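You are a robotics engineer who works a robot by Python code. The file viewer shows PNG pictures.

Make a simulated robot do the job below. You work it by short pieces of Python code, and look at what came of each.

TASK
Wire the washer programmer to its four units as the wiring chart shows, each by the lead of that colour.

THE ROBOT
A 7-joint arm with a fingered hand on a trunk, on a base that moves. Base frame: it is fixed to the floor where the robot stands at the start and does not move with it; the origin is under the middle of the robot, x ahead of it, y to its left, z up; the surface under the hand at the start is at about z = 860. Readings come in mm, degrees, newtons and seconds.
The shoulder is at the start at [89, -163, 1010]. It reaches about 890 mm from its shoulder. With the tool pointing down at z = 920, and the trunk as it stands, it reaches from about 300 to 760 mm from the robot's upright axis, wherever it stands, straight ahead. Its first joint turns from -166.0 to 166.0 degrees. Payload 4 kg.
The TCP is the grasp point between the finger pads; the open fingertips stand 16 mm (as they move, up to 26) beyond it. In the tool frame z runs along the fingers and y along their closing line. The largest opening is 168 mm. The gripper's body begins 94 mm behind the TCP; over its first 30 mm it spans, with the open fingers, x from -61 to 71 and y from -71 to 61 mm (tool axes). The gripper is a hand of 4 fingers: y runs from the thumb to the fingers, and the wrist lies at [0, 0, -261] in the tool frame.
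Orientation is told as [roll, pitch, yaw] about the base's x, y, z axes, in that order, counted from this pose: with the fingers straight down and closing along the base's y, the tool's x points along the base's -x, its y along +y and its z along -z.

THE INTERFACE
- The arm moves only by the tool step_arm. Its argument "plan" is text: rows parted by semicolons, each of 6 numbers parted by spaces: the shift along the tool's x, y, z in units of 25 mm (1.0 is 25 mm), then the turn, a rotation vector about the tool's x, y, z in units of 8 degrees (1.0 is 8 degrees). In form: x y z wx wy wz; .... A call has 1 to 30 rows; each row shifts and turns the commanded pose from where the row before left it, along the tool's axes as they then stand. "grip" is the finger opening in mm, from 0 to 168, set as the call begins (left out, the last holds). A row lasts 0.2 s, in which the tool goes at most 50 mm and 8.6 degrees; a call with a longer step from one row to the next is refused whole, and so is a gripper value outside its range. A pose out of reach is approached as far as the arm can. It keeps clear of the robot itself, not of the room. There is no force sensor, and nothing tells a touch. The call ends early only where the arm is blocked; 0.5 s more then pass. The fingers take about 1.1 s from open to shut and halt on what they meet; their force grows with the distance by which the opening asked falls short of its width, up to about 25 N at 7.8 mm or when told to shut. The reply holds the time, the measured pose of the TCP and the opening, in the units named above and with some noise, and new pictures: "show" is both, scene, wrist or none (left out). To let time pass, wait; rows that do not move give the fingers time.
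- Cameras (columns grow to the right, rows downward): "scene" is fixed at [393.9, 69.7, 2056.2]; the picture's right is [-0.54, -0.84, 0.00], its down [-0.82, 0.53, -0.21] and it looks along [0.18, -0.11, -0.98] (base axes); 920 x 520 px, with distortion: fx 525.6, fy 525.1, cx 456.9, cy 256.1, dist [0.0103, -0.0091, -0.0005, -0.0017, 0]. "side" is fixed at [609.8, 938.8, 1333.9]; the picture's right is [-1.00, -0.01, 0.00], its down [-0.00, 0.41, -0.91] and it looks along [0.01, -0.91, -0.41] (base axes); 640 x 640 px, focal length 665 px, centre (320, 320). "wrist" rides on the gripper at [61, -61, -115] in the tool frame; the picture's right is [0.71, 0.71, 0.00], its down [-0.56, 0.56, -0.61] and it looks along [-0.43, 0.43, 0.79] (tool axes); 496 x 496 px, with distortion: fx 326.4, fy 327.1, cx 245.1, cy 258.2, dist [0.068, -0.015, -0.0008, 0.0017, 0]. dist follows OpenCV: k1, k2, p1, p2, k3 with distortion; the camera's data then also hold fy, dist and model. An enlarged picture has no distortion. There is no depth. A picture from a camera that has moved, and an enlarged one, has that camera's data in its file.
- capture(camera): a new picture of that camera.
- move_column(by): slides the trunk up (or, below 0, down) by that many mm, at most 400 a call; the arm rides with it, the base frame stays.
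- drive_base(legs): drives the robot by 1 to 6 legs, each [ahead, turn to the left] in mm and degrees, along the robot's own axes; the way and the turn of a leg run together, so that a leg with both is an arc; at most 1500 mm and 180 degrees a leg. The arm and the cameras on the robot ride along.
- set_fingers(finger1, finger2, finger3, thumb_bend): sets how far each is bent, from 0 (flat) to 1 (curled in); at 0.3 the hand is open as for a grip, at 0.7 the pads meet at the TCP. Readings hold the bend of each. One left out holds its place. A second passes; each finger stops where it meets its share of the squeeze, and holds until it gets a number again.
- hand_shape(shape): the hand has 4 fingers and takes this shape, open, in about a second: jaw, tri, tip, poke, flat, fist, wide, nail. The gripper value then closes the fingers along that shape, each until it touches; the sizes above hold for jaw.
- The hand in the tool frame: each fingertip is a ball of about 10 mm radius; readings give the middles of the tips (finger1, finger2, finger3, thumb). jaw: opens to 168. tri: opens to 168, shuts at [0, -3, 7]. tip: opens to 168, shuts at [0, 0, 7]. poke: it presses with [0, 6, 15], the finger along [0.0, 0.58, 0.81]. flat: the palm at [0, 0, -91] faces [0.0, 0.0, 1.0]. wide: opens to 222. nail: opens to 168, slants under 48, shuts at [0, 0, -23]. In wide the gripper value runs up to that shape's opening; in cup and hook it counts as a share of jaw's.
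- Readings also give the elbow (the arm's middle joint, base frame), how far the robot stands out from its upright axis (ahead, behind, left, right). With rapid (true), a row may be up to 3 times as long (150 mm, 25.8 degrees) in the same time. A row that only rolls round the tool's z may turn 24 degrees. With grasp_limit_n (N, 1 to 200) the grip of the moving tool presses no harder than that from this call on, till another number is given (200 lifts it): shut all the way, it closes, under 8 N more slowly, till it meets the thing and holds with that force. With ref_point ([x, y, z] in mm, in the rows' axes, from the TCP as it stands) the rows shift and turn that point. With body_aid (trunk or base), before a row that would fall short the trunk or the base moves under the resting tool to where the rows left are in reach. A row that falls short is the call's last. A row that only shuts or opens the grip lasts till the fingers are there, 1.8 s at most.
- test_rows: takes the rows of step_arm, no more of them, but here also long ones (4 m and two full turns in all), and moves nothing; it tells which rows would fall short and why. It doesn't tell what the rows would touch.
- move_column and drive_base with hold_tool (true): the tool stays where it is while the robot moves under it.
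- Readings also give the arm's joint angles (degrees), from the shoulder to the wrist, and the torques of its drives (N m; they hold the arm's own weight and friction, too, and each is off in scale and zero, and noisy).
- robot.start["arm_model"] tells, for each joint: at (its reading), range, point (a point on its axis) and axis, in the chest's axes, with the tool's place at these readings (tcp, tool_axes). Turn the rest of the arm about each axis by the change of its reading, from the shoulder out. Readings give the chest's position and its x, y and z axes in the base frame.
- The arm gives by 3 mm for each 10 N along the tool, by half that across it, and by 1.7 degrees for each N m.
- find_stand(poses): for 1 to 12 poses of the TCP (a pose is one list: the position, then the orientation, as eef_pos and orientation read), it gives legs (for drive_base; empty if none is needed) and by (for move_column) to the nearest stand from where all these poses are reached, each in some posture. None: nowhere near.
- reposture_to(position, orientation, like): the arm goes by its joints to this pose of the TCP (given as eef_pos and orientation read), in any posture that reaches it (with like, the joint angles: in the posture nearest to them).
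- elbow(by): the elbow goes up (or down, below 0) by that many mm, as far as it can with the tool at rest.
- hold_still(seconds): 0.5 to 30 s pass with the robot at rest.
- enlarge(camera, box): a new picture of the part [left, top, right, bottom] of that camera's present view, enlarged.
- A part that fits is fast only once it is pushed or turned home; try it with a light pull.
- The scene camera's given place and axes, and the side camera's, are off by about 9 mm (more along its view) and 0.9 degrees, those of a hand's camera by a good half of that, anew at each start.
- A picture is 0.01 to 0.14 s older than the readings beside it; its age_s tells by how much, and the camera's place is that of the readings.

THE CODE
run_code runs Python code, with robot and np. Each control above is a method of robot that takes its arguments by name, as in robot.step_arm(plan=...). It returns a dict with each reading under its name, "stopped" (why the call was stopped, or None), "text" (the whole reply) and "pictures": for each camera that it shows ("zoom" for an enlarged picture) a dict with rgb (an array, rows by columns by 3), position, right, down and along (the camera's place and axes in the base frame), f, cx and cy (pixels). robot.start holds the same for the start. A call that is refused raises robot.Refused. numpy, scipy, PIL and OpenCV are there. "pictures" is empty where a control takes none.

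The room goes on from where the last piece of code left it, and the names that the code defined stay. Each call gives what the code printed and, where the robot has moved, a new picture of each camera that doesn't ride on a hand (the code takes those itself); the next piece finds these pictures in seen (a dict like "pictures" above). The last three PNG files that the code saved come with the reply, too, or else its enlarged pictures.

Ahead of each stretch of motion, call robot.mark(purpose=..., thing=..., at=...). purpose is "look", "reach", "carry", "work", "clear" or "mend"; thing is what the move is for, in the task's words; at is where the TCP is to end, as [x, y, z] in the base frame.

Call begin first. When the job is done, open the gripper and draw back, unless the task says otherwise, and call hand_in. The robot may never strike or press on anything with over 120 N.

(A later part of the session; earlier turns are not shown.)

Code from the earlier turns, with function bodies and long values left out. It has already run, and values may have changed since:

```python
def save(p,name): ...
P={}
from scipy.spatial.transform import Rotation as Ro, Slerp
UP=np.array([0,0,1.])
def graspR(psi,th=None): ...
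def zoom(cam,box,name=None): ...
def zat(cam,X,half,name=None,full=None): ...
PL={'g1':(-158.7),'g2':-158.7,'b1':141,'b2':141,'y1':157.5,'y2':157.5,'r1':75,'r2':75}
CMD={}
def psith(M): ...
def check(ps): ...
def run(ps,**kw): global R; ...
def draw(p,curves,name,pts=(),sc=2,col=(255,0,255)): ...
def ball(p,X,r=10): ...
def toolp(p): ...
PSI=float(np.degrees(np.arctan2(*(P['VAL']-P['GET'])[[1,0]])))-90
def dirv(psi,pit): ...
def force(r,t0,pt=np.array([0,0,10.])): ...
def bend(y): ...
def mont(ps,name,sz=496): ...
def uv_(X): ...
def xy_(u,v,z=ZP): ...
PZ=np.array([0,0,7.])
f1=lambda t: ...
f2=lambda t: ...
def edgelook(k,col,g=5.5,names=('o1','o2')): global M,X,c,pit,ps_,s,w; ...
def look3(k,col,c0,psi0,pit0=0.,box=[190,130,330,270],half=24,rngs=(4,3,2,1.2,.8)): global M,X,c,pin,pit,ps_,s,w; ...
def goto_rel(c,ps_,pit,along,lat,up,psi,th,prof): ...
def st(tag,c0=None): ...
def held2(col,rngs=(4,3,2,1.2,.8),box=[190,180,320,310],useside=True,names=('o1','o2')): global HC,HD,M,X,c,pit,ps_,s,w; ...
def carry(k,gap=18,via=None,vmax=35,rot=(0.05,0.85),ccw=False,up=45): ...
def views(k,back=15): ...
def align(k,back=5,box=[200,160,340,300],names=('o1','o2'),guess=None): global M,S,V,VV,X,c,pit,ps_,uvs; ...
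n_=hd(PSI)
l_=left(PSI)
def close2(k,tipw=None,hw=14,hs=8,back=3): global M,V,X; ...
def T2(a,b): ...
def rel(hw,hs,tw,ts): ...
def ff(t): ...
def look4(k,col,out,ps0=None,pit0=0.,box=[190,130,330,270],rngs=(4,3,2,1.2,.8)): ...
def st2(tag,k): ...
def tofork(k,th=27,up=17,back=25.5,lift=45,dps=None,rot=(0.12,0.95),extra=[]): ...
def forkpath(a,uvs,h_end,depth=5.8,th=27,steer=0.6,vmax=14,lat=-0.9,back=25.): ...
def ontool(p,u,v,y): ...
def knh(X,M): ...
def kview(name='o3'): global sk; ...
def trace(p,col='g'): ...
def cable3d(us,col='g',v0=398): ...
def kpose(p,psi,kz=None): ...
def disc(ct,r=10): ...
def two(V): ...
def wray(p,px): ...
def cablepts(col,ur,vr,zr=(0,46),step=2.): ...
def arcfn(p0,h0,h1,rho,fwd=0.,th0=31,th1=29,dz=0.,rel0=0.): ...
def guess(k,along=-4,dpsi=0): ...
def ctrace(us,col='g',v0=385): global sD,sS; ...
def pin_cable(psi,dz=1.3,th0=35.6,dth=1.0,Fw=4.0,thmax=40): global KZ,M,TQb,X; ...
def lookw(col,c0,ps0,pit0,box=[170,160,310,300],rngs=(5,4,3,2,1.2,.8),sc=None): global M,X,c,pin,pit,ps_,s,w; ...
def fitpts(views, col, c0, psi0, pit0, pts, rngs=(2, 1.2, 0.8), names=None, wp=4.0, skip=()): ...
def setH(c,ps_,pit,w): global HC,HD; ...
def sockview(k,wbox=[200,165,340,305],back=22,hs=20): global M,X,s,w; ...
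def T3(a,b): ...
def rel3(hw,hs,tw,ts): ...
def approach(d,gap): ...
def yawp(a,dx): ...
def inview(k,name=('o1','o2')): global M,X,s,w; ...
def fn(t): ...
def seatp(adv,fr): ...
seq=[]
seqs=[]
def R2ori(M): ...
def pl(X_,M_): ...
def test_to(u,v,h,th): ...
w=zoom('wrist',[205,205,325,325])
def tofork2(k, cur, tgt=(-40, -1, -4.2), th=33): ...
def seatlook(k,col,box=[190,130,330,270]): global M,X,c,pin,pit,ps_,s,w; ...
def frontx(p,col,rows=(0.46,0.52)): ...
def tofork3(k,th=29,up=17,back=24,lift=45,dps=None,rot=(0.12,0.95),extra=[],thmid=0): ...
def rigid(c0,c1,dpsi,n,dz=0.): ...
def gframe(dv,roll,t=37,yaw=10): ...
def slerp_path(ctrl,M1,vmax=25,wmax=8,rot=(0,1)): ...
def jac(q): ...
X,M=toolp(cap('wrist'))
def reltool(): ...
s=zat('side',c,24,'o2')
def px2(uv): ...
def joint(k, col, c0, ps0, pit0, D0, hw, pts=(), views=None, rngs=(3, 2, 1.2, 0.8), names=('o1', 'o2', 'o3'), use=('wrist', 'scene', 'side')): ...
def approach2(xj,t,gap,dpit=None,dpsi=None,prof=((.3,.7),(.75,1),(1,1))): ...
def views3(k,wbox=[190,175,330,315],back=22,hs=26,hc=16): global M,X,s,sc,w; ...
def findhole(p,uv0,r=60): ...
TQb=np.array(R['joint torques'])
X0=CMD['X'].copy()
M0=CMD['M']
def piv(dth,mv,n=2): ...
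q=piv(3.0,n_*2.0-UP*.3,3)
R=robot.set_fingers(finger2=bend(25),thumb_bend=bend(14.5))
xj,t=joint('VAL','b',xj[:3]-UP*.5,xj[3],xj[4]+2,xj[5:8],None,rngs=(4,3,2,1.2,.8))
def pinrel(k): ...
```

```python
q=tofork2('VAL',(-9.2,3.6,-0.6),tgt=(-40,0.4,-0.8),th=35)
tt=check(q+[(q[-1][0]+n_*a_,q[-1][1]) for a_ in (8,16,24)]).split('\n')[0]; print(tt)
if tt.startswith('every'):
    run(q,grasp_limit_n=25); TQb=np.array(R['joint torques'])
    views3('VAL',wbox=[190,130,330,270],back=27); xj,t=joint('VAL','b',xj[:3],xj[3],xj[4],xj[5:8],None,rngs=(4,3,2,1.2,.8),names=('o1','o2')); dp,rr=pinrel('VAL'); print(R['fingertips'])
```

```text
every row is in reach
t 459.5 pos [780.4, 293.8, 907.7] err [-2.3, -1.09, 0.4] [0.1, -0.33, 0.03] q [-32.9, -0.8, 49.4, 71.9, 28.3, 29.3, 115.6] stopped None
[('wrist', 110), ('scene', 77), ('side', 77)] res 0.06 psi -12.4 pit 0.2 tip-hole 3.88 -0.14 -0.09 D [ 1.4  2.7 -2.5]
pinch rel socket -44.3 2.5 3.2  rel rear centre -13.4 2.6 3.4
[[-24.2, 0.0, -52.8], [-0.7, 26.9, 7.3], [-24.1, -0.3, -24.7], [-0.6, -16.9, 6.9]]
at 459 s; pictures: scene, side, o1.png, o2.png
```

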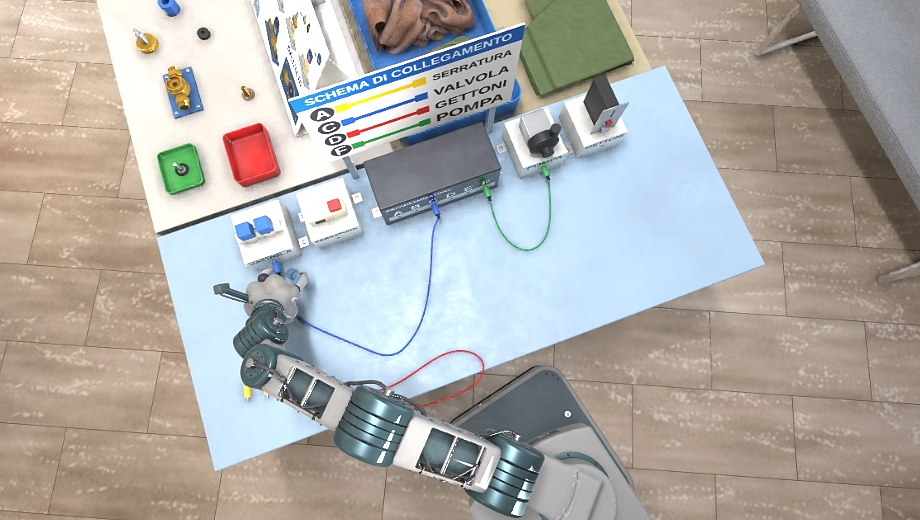

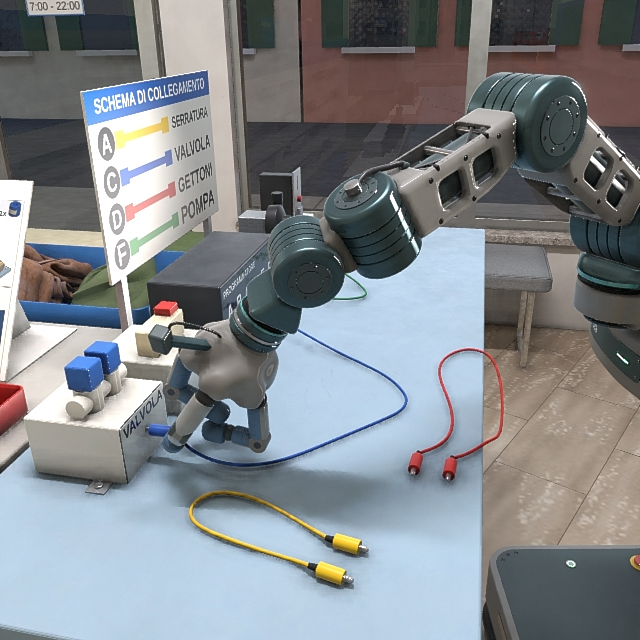

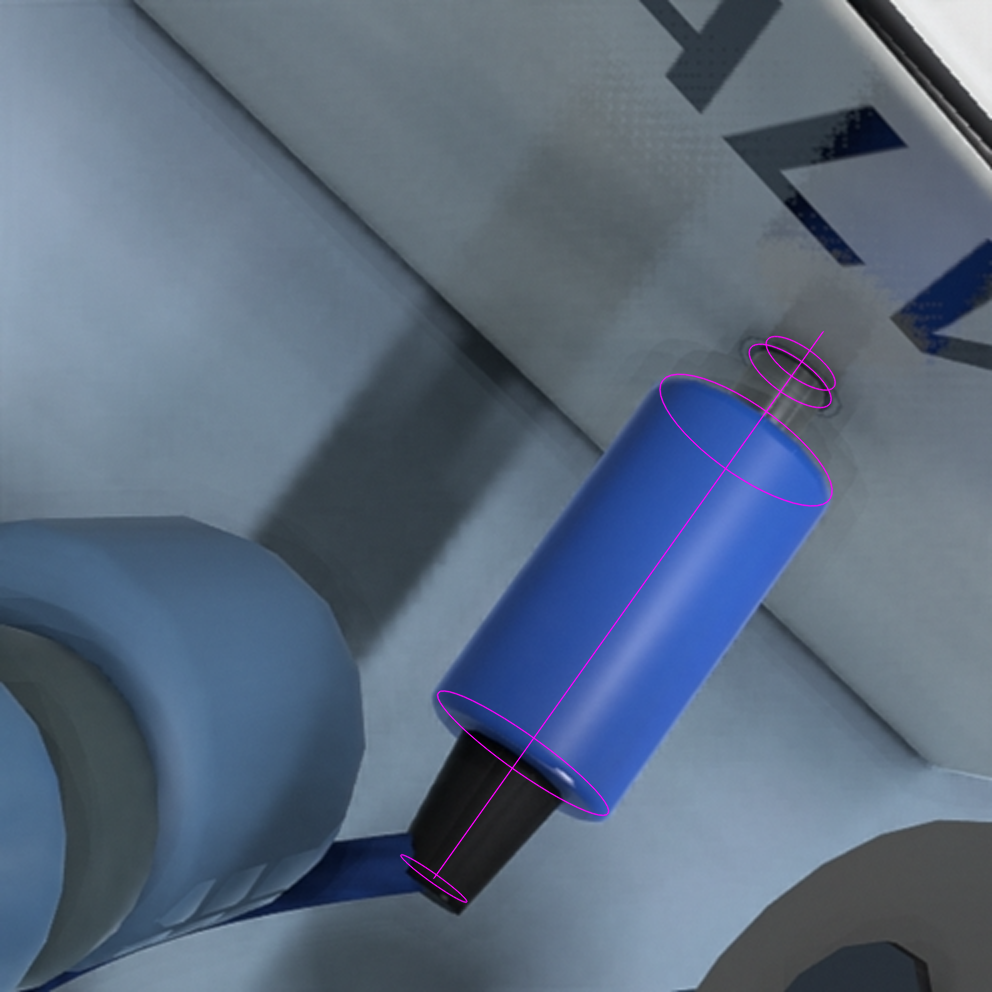

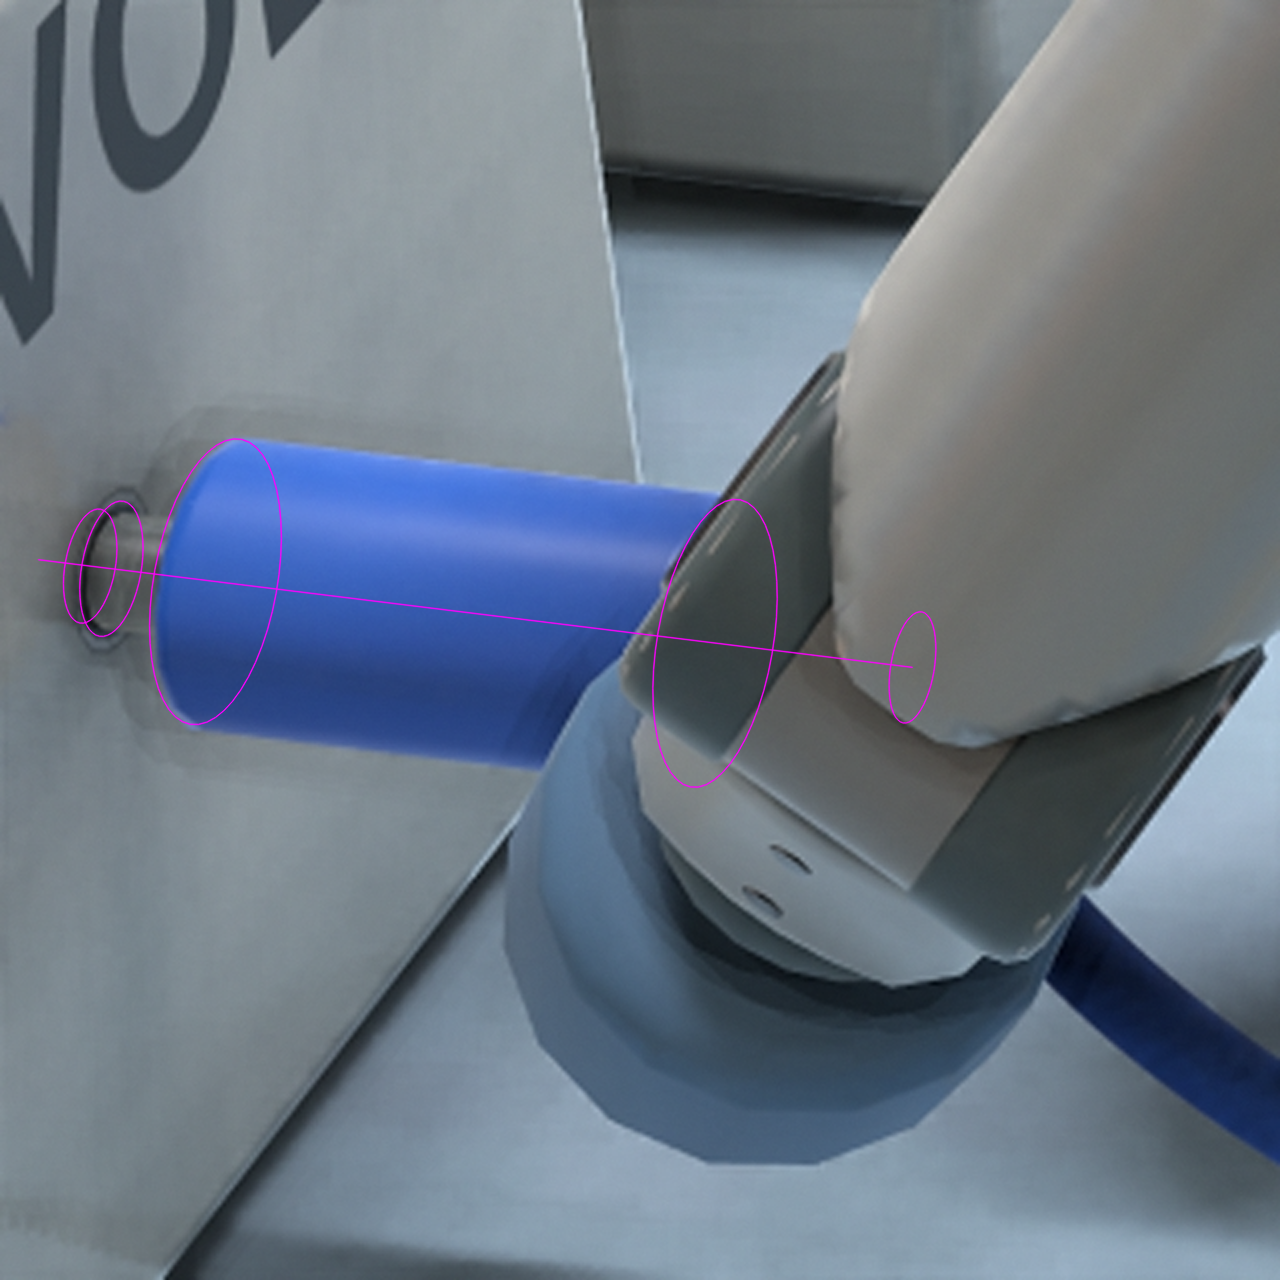

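```python
Mc=graspR(PSI,33)
for i in range(len(seqs)-16,len(seqs)): print(i,end=' ')
ic=[i for i in range(len(seq)) if abs((toolp(seq[i])[0]+toolp(seq[i])[1]@PZ-P['C'])@n_+39.4)<.15 and abs((toolp(seq[i])[0]+toolp(seq[i])[1]@PZ-P['C'])@l_+.9)<.15]; print(ic)
Xc,Mc=toolp(seq[ic[0]]); draw(seqs[ic[0]],[ball(seqs[ic[0]],Xc+Mc@np.array([0,-10.8,7.]),12.25)],'o1')
draw(s,[ball(s,X+M@np.array([0,-15.5,7.])-D_,12.25) for D_ in (xj[5:8],)],'o2')
```

```text
7 8 9 10 11 12 13 14 15 16 17 18 19 20 21 22 [12]
at 459 s; pictures: o1.png, o2.png
```

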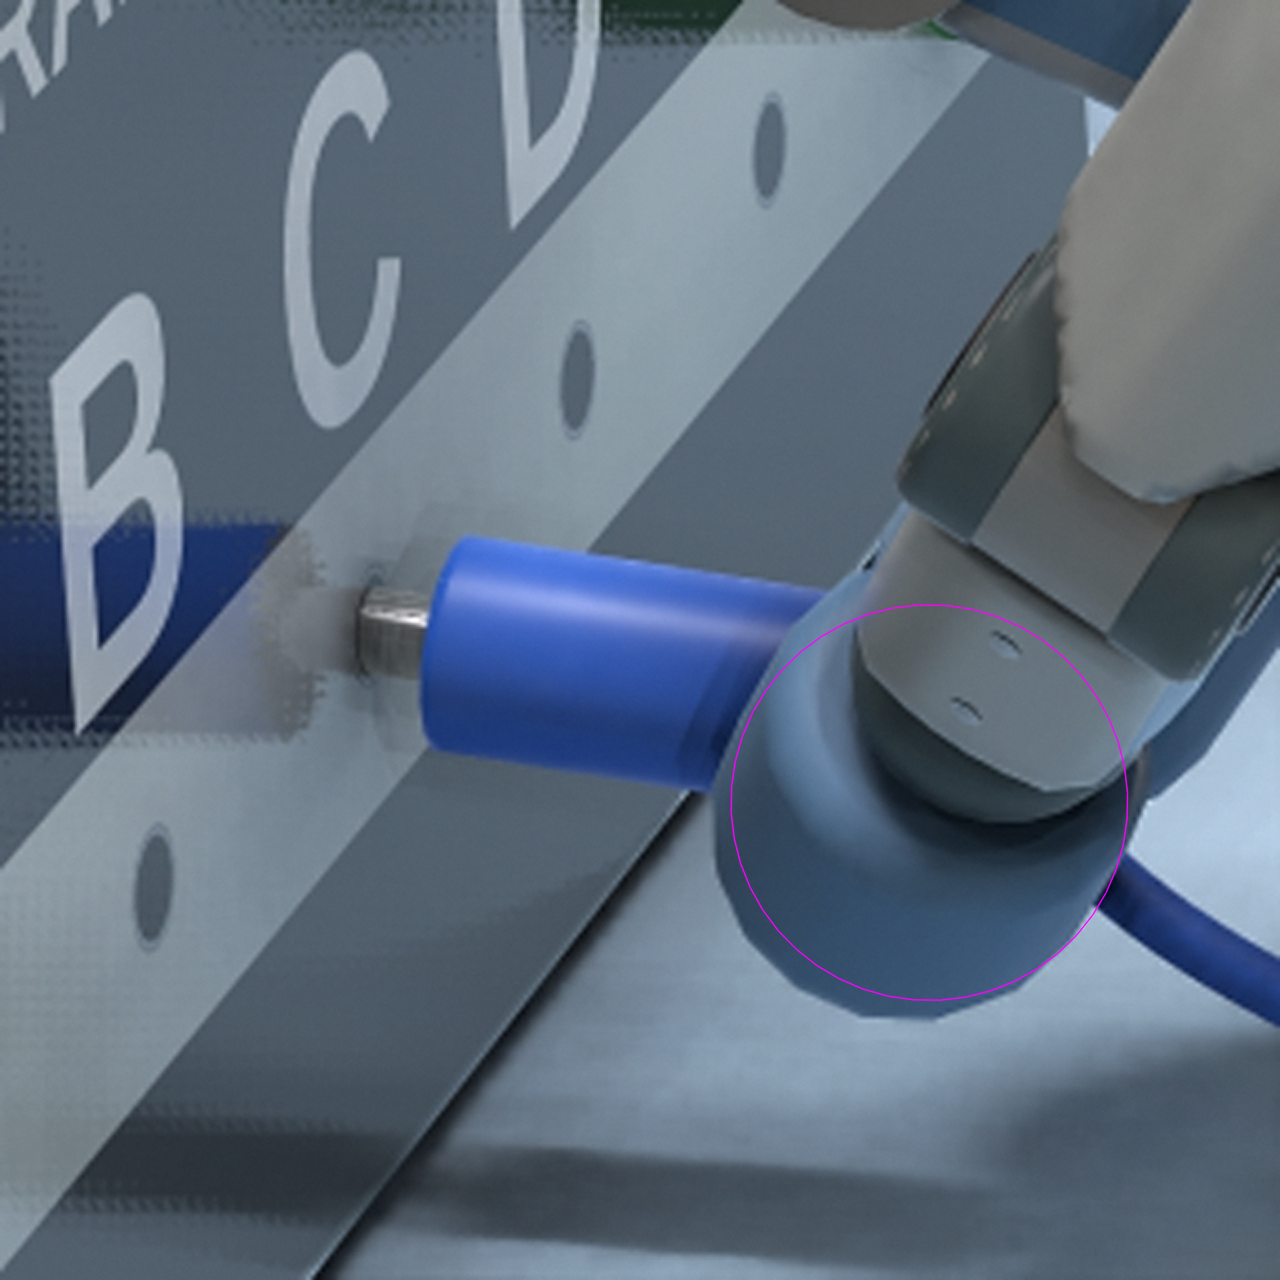

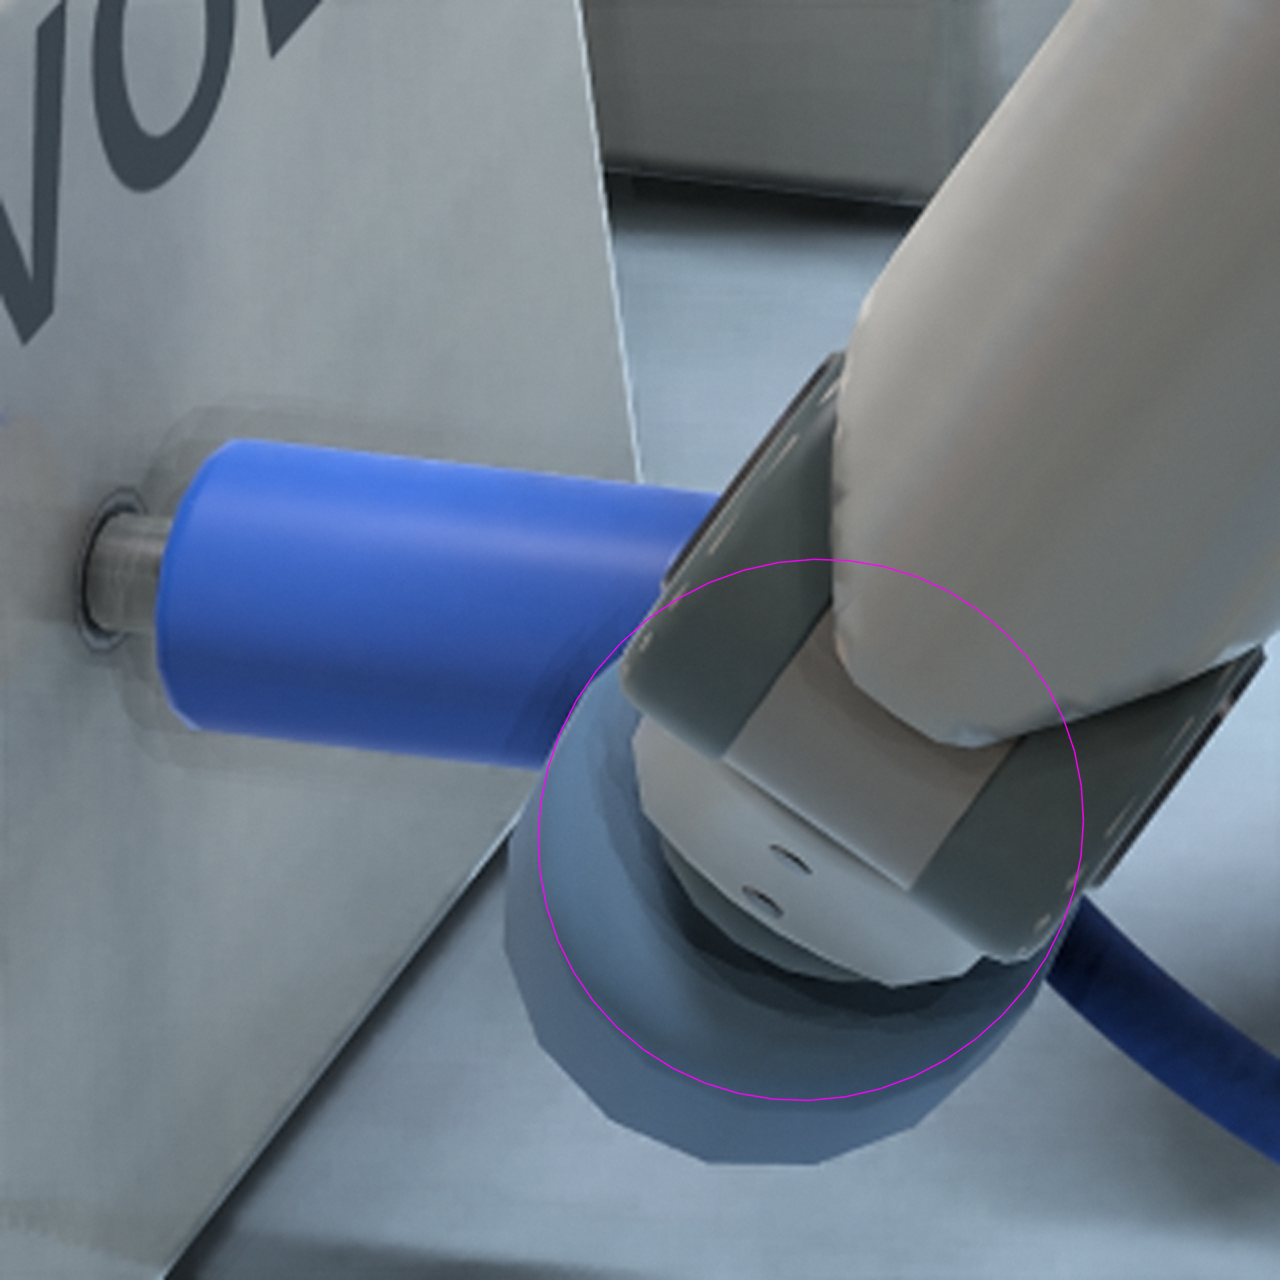

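```python
run([(CMD['X']+n_*2-l_*1.0-UP*1.4,CMD['M']),(CMD['X']+n_*4.3-l_*1.6-UP*2.2,CMD['M'])])
R=robot.set_fingers(finger2=bend(10.0),thumb_bend=bend(10.0)); TQb=np.array(R['joint torques'])
views3('VAL',wbox=[190,130,330,270],back=27); xj,t=joint('VAL','b',xj[:3],xj[3],xj[4],np.array([.7,4.8,-.5]),None,rngs=(4,3,2,1.2,.8),names=('o1',)); dp,rr=pinrel('VAL'); print(R['fingertips'])
draw(s,[ball(s,X+M@np.array([0,-10.8,7.])-xj[5:8],12.25)],'o2')
```

```text
t 460.3 pos [784.0, 292.7, 906.1] err [-2.56, 0.3, 1.0] [0.14, -0.13, -0.07] q [-32.6, -0.7, 50.1, 71.0, 28.1, 29.4, 115.3] stopped None
[('wrist', 106), ('scene', 58), ('side', 69)] res 0.06 psi -13.1 pit 1.1 tip-hole 3.69 -0.13 -0.11 D [ 1.6  1.5 -2.6]
pinch rel socket -40.5 0.8 1.6  rel rear centre -9.4 0.5 2.4
[[-24.2, 0.0, -52.8], [0.0, 12.0, 7.2], [-24.1, -0.3, -24.7], [0.3, -13.9, 6.7]]
at 462 s; pictures: scene, side, o1.png, o2.png
```

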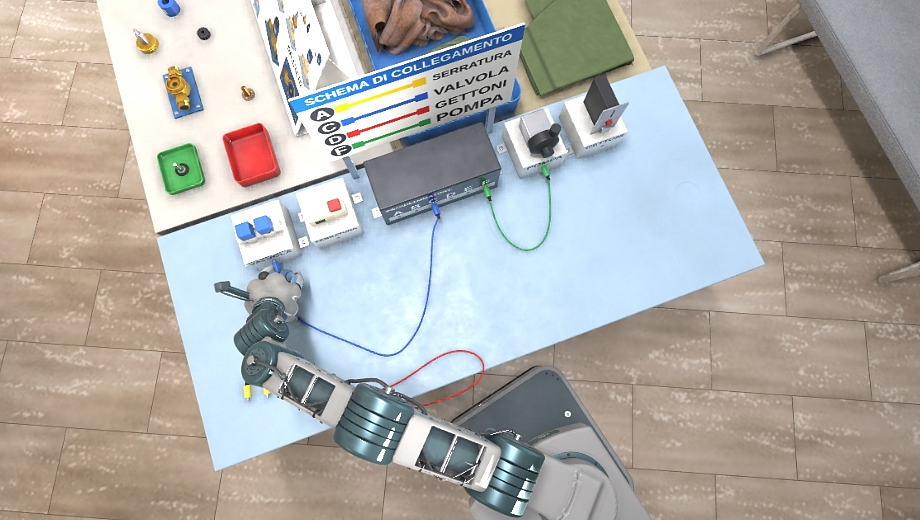

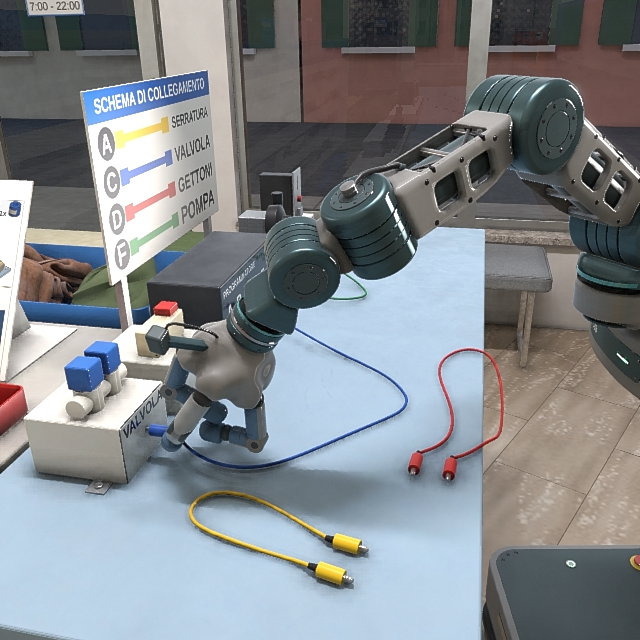

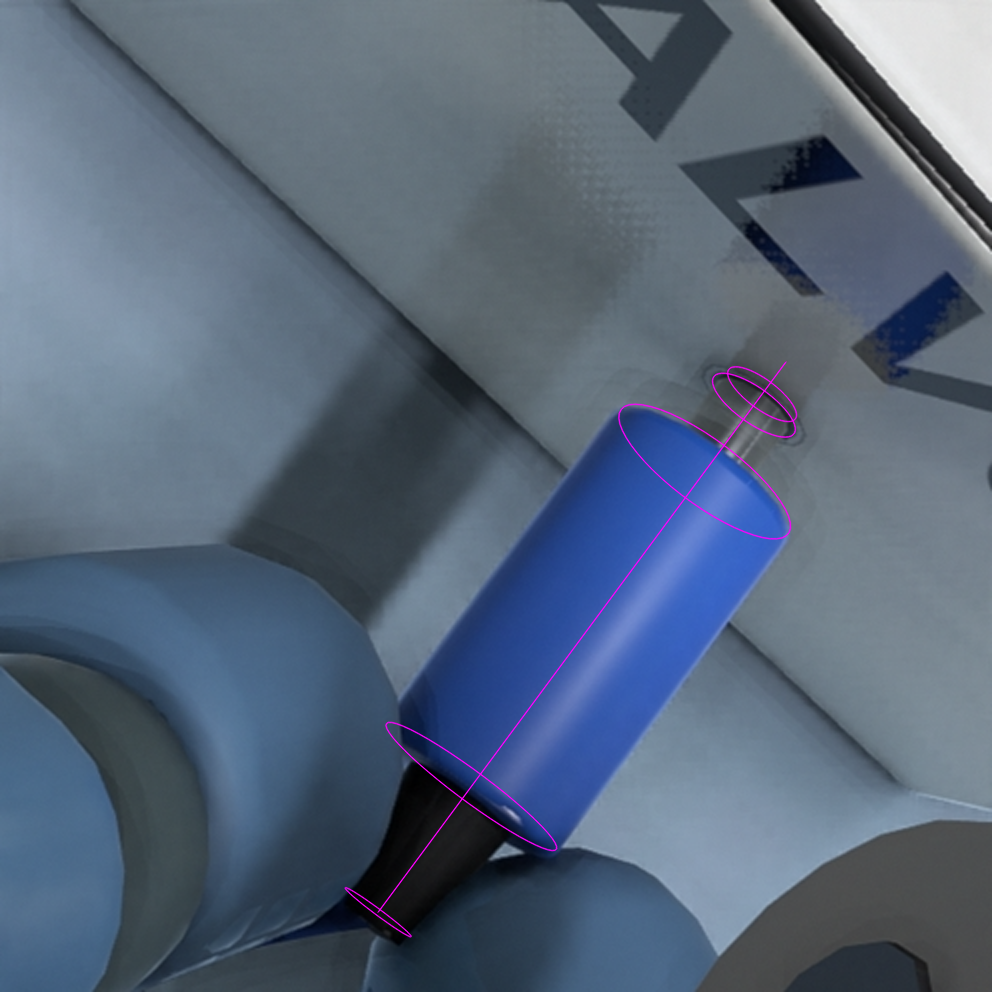

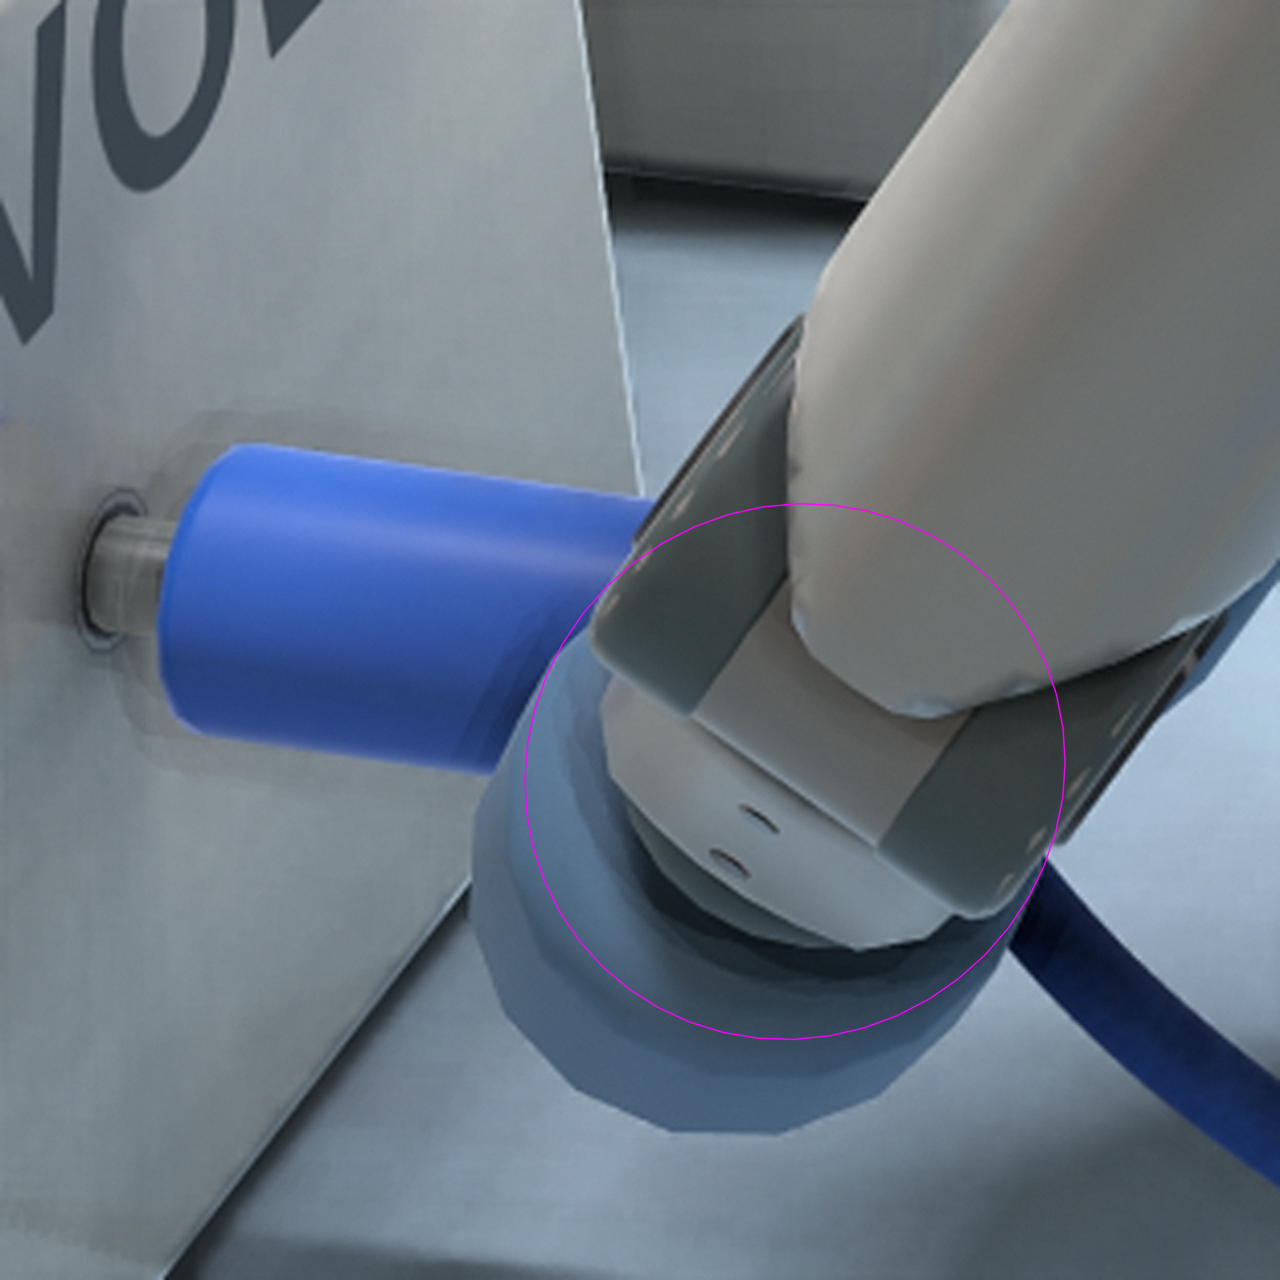

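```python
def st3(tag,k,half=26):
    global w,s,X,M
    w=zoom('wrist',[190,140,340,290]); s=zat('side',P[k]-n_*18,half); seq.append(w); seqs.append(s); X,M=toolp(w); d=X+M@PZ-P[k]
    print(tag,R['clock'],'pinch rel socket (wrist frame) %.1f %.1f %.1f'%(d@n_,d@l_,d[2]),R['fingertips'][1],R['fingertips'][3],force(R,TQb))
st3('fork','VAL')
X0=CMD['X'].copy(); M0=CMD['M']
run([(X0+n_*a_+UP*b_+l_*c_,M0) for a_,b_,c_ in [(3,0,.1),(6.5,0,.2),(10,.2,.3),(13,.4,.4),(16,.6,.5)]])
st3('push','VAL'); mont(seq[-2:],'o1',800); mont(seqs[-2:],'o2',800)
```

```text
fork 461.5 pinch rel socket (wrist frame) -39.2 2.6 -1.0 [0.0, 12.0, 7.2] [0.3, -13.9, 6.7] [0. 0. 0.]
t 463.2 pos [793.4, 292.2, 907.1] err [-8.89, 2.75, 1.4] [0.12, 0.18, -0.13] q [-32.0, -0.6, 52.7, 65.8, 28.3, 32.0, 113.5] stopped None
push 463.2 pinch rel socket (wrist frame) -31.0 5.4 0.8 [0.0, 13.6, 7.6] [-0.5, -8.9, 5.4] [-16.3  -3.5   2.8]
at 463 s; pictures: scene, side, o1.png, o2.png
```

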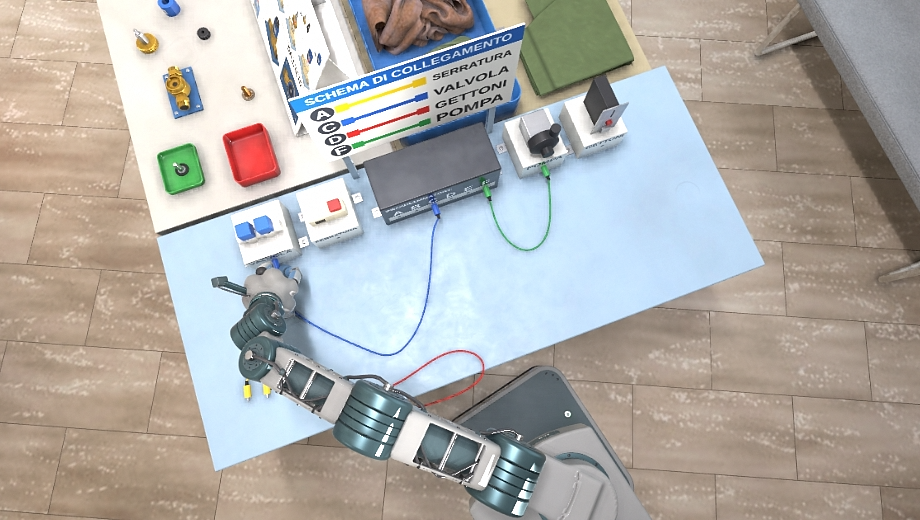

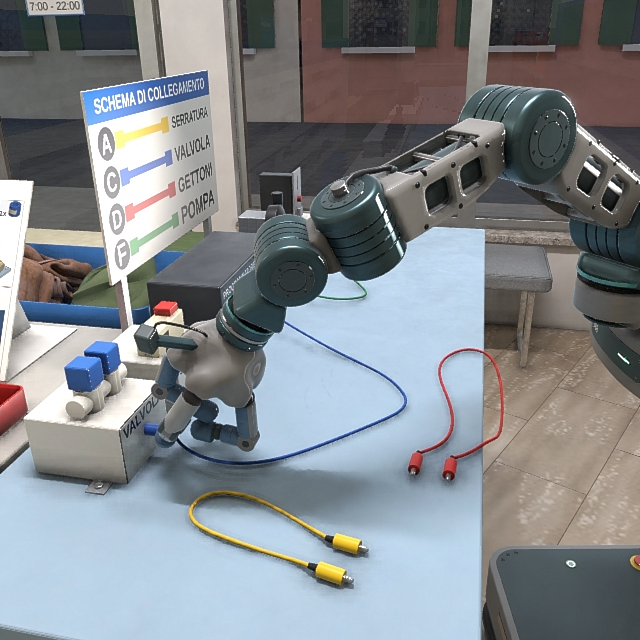

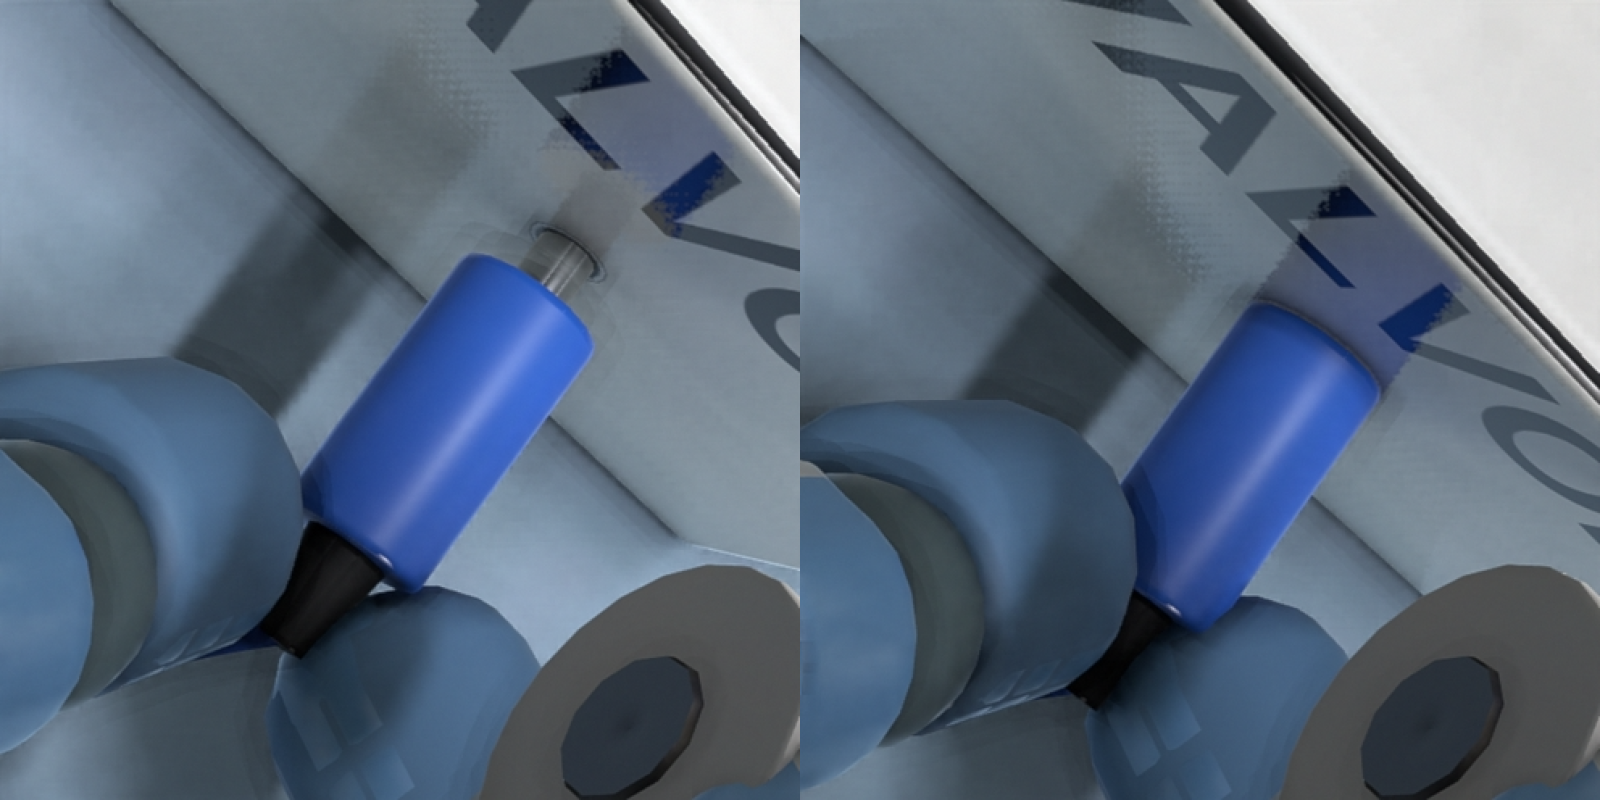

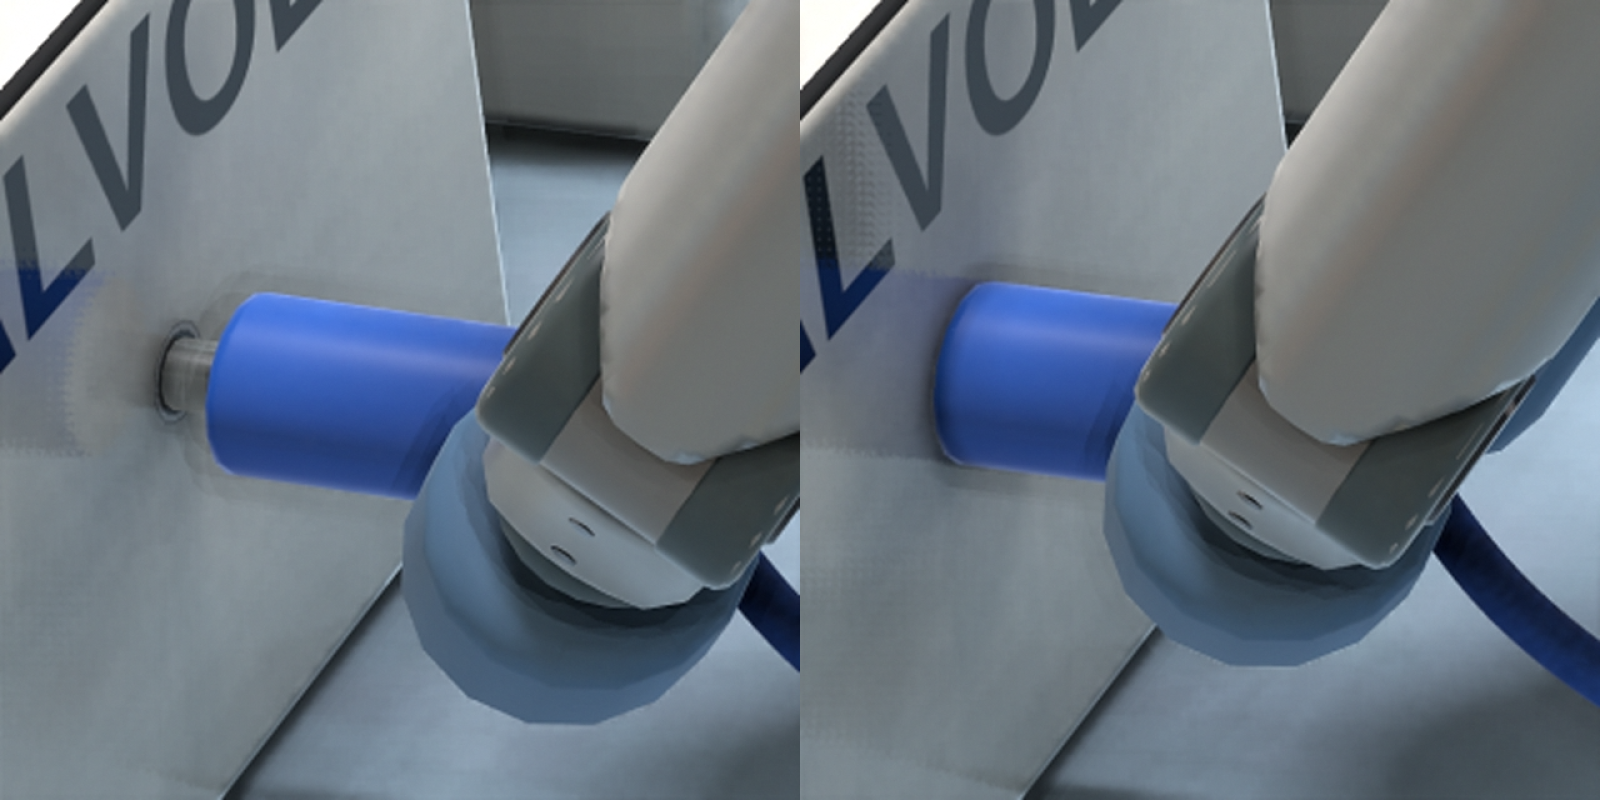

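```python
X0=CMD['X'].copy(); M0=CMD['M']
run([(X0+n_*1.5,M0),(X0+n_*3,M0)])
st3('push','VAL'); mont(seq[-2:],'o1',800); mont(seqs[-2:],'o2',800)
for s_ in seqs[-2:]:
    r=frontx(s_,'b',rows=(0.47,0.52)); print(np.round(r[120:150:2,2]-r[120:150:2,0]).astype(int))
```

```text
t 463.8 pos [793.8, 292.7, 907.5] err [-11.42, 3.9, 1.8] [0.03, 0.51, -0.04] q [-32.0, -0.6, 53.1, 65.0, 28.4, 32.6, 113.3] stopped None
push 463.8 pinch rel socket (wrist frame) -30.2 5.4 0.2 [0.3, 13.5, 8.1] [-0.5, -8.9, 5.4] [-21.5  -5.1   3.6]
[19 18 16 15 14 12 19 37 57 66 69 70 72 75 78]
[18 17 16 15 15 23 40 56 64 66 67 68 70 74 78]
at 464 s; pictures: scene, side, o1.png, o2.png
```

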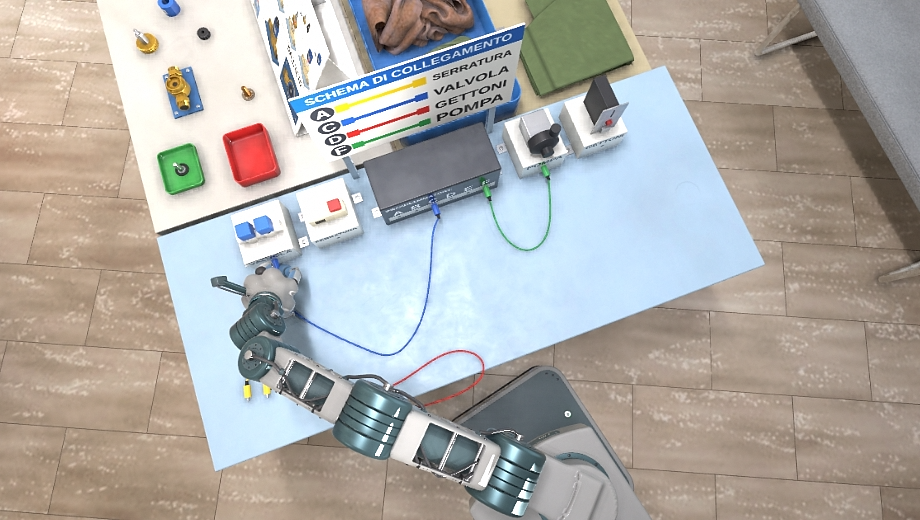

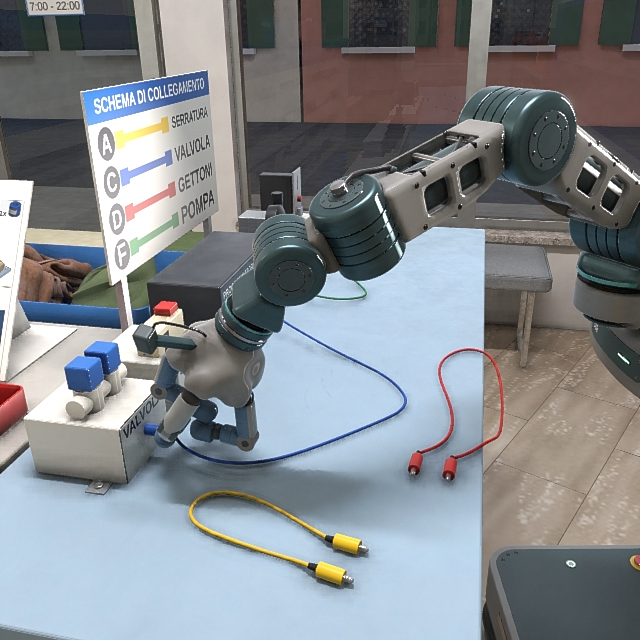

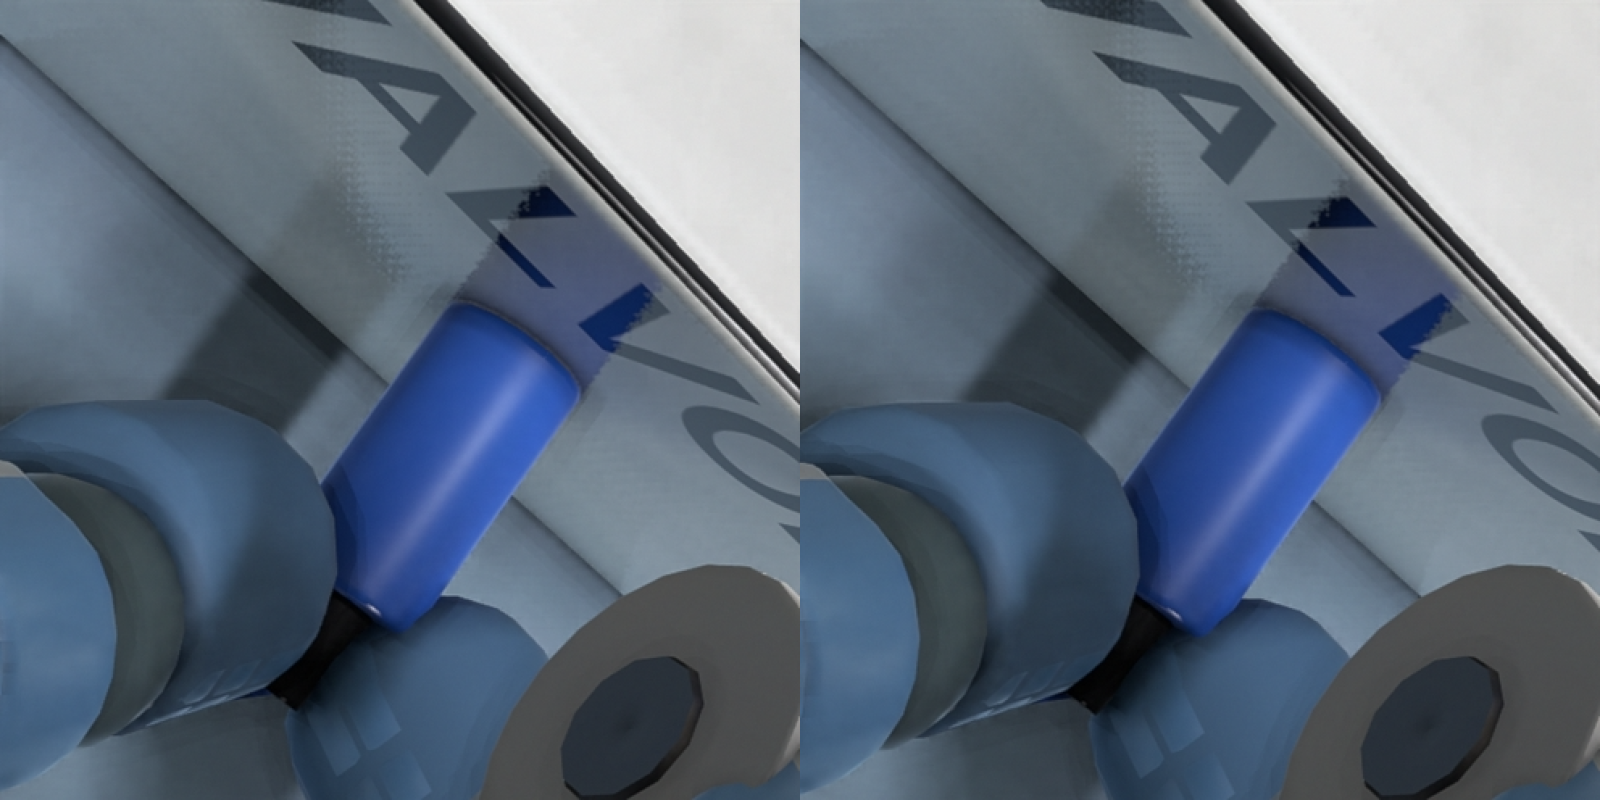

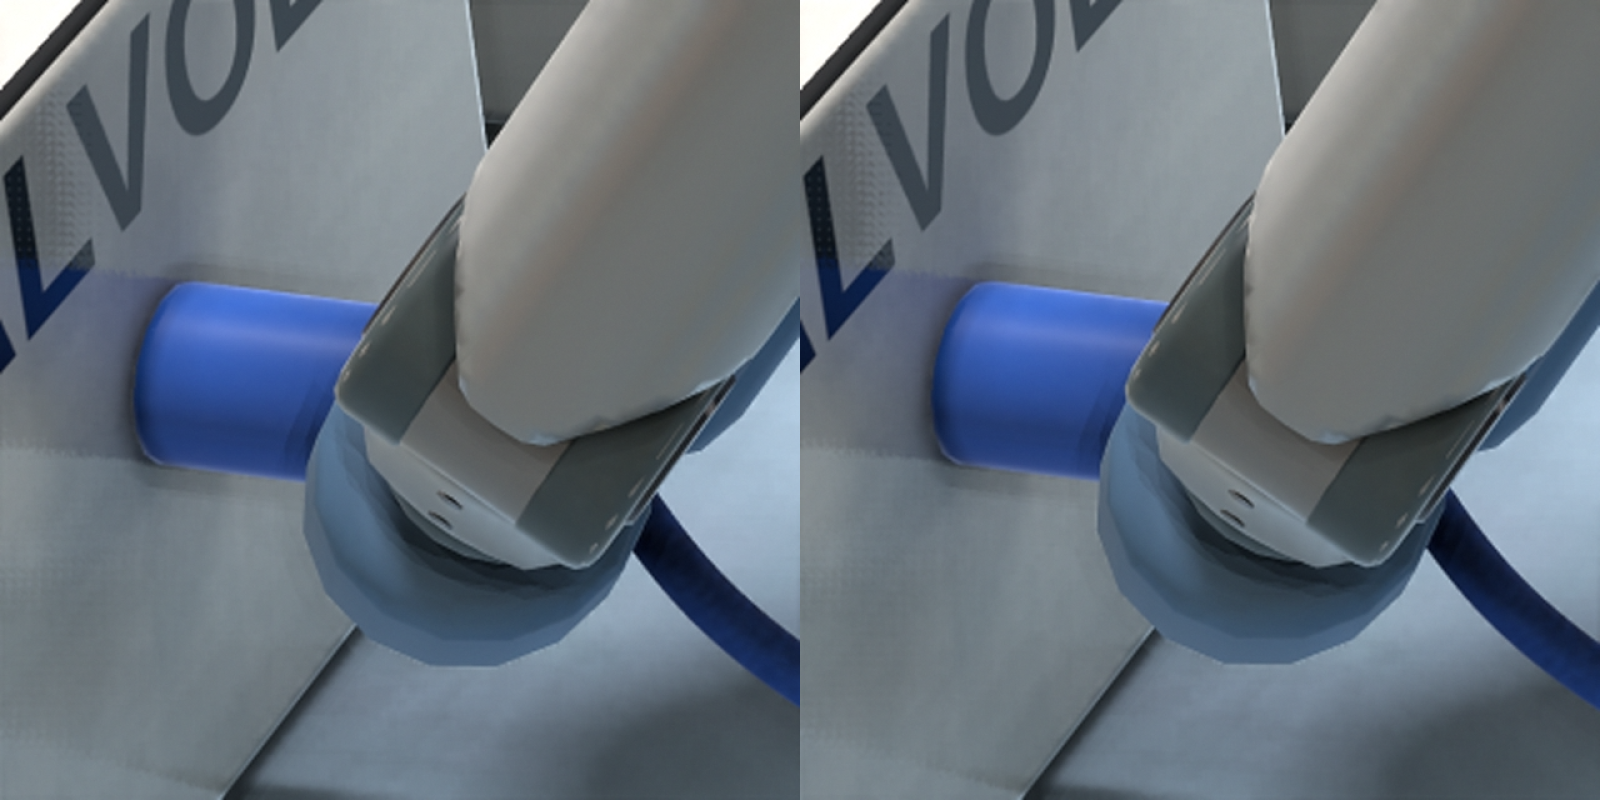

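```python
robot.mark(purpose='clear',thing='blue plug in the VALVOLA socket',at=(CMD['X']-n_*16).round().tolist())
X0=CMD['X'].copy(); M0=CMD['M']
run([(X0-n_*8,M0),(X0-n_*16,M0)])
R=robot.set_fingers(finger2=bend(19),thumb_bend=bend(19))
st3('open','VAL'); mont([seq[-1],seqs[-1]],'o1',800); r=frontx(seqs[-1],'b',rows=(0.47,0.52)); print(np.round(r[120:150:2,2]-r[120:150:2,0]).astype(int))
zs=zat('side',xy_(90,930,870),120,'o2')
for k in ('r1','r2','y1','y2'): print(k,P[k],PL[k],uv_(P[k]))
save(robot.start['pictures']['scene'],'o3.png')
```

```text
t 465.7 pos [786.6, 291.1, 906.8] err [-2.99, -1.14, 1.1] [0.12, -0.23, 0.43] q [-32.3, -0.7, 50.2, 70.6, 27.7, 29.4, 114.8] stopped None
open 466.8 pinch rel socket (wrist frame) -37.3 3.5 -0.8 [0.1, 19.6, 7.4] [-0.6, -19.7, 7.3] [ 0.8  0.7 -0.4]
[20 19 17 15 14 13 12  9  7 10 29 54 72 81 84]
r1 [513.87 304.47 869.25] 74.3 [  75.52 1006.05]
r2 [476.3  314.96 869.25] 74.2 [  36.57 1008.19]
y1 [612.16 470.84 869.37] 157.5 [ 135.64 1189.7 ]
y2 [596.11 432.57 869.23] 157.6 [ 128.21 1148.87]
at 467 s; pictures: scene, side, o1.png, o2.png, o3.png
```

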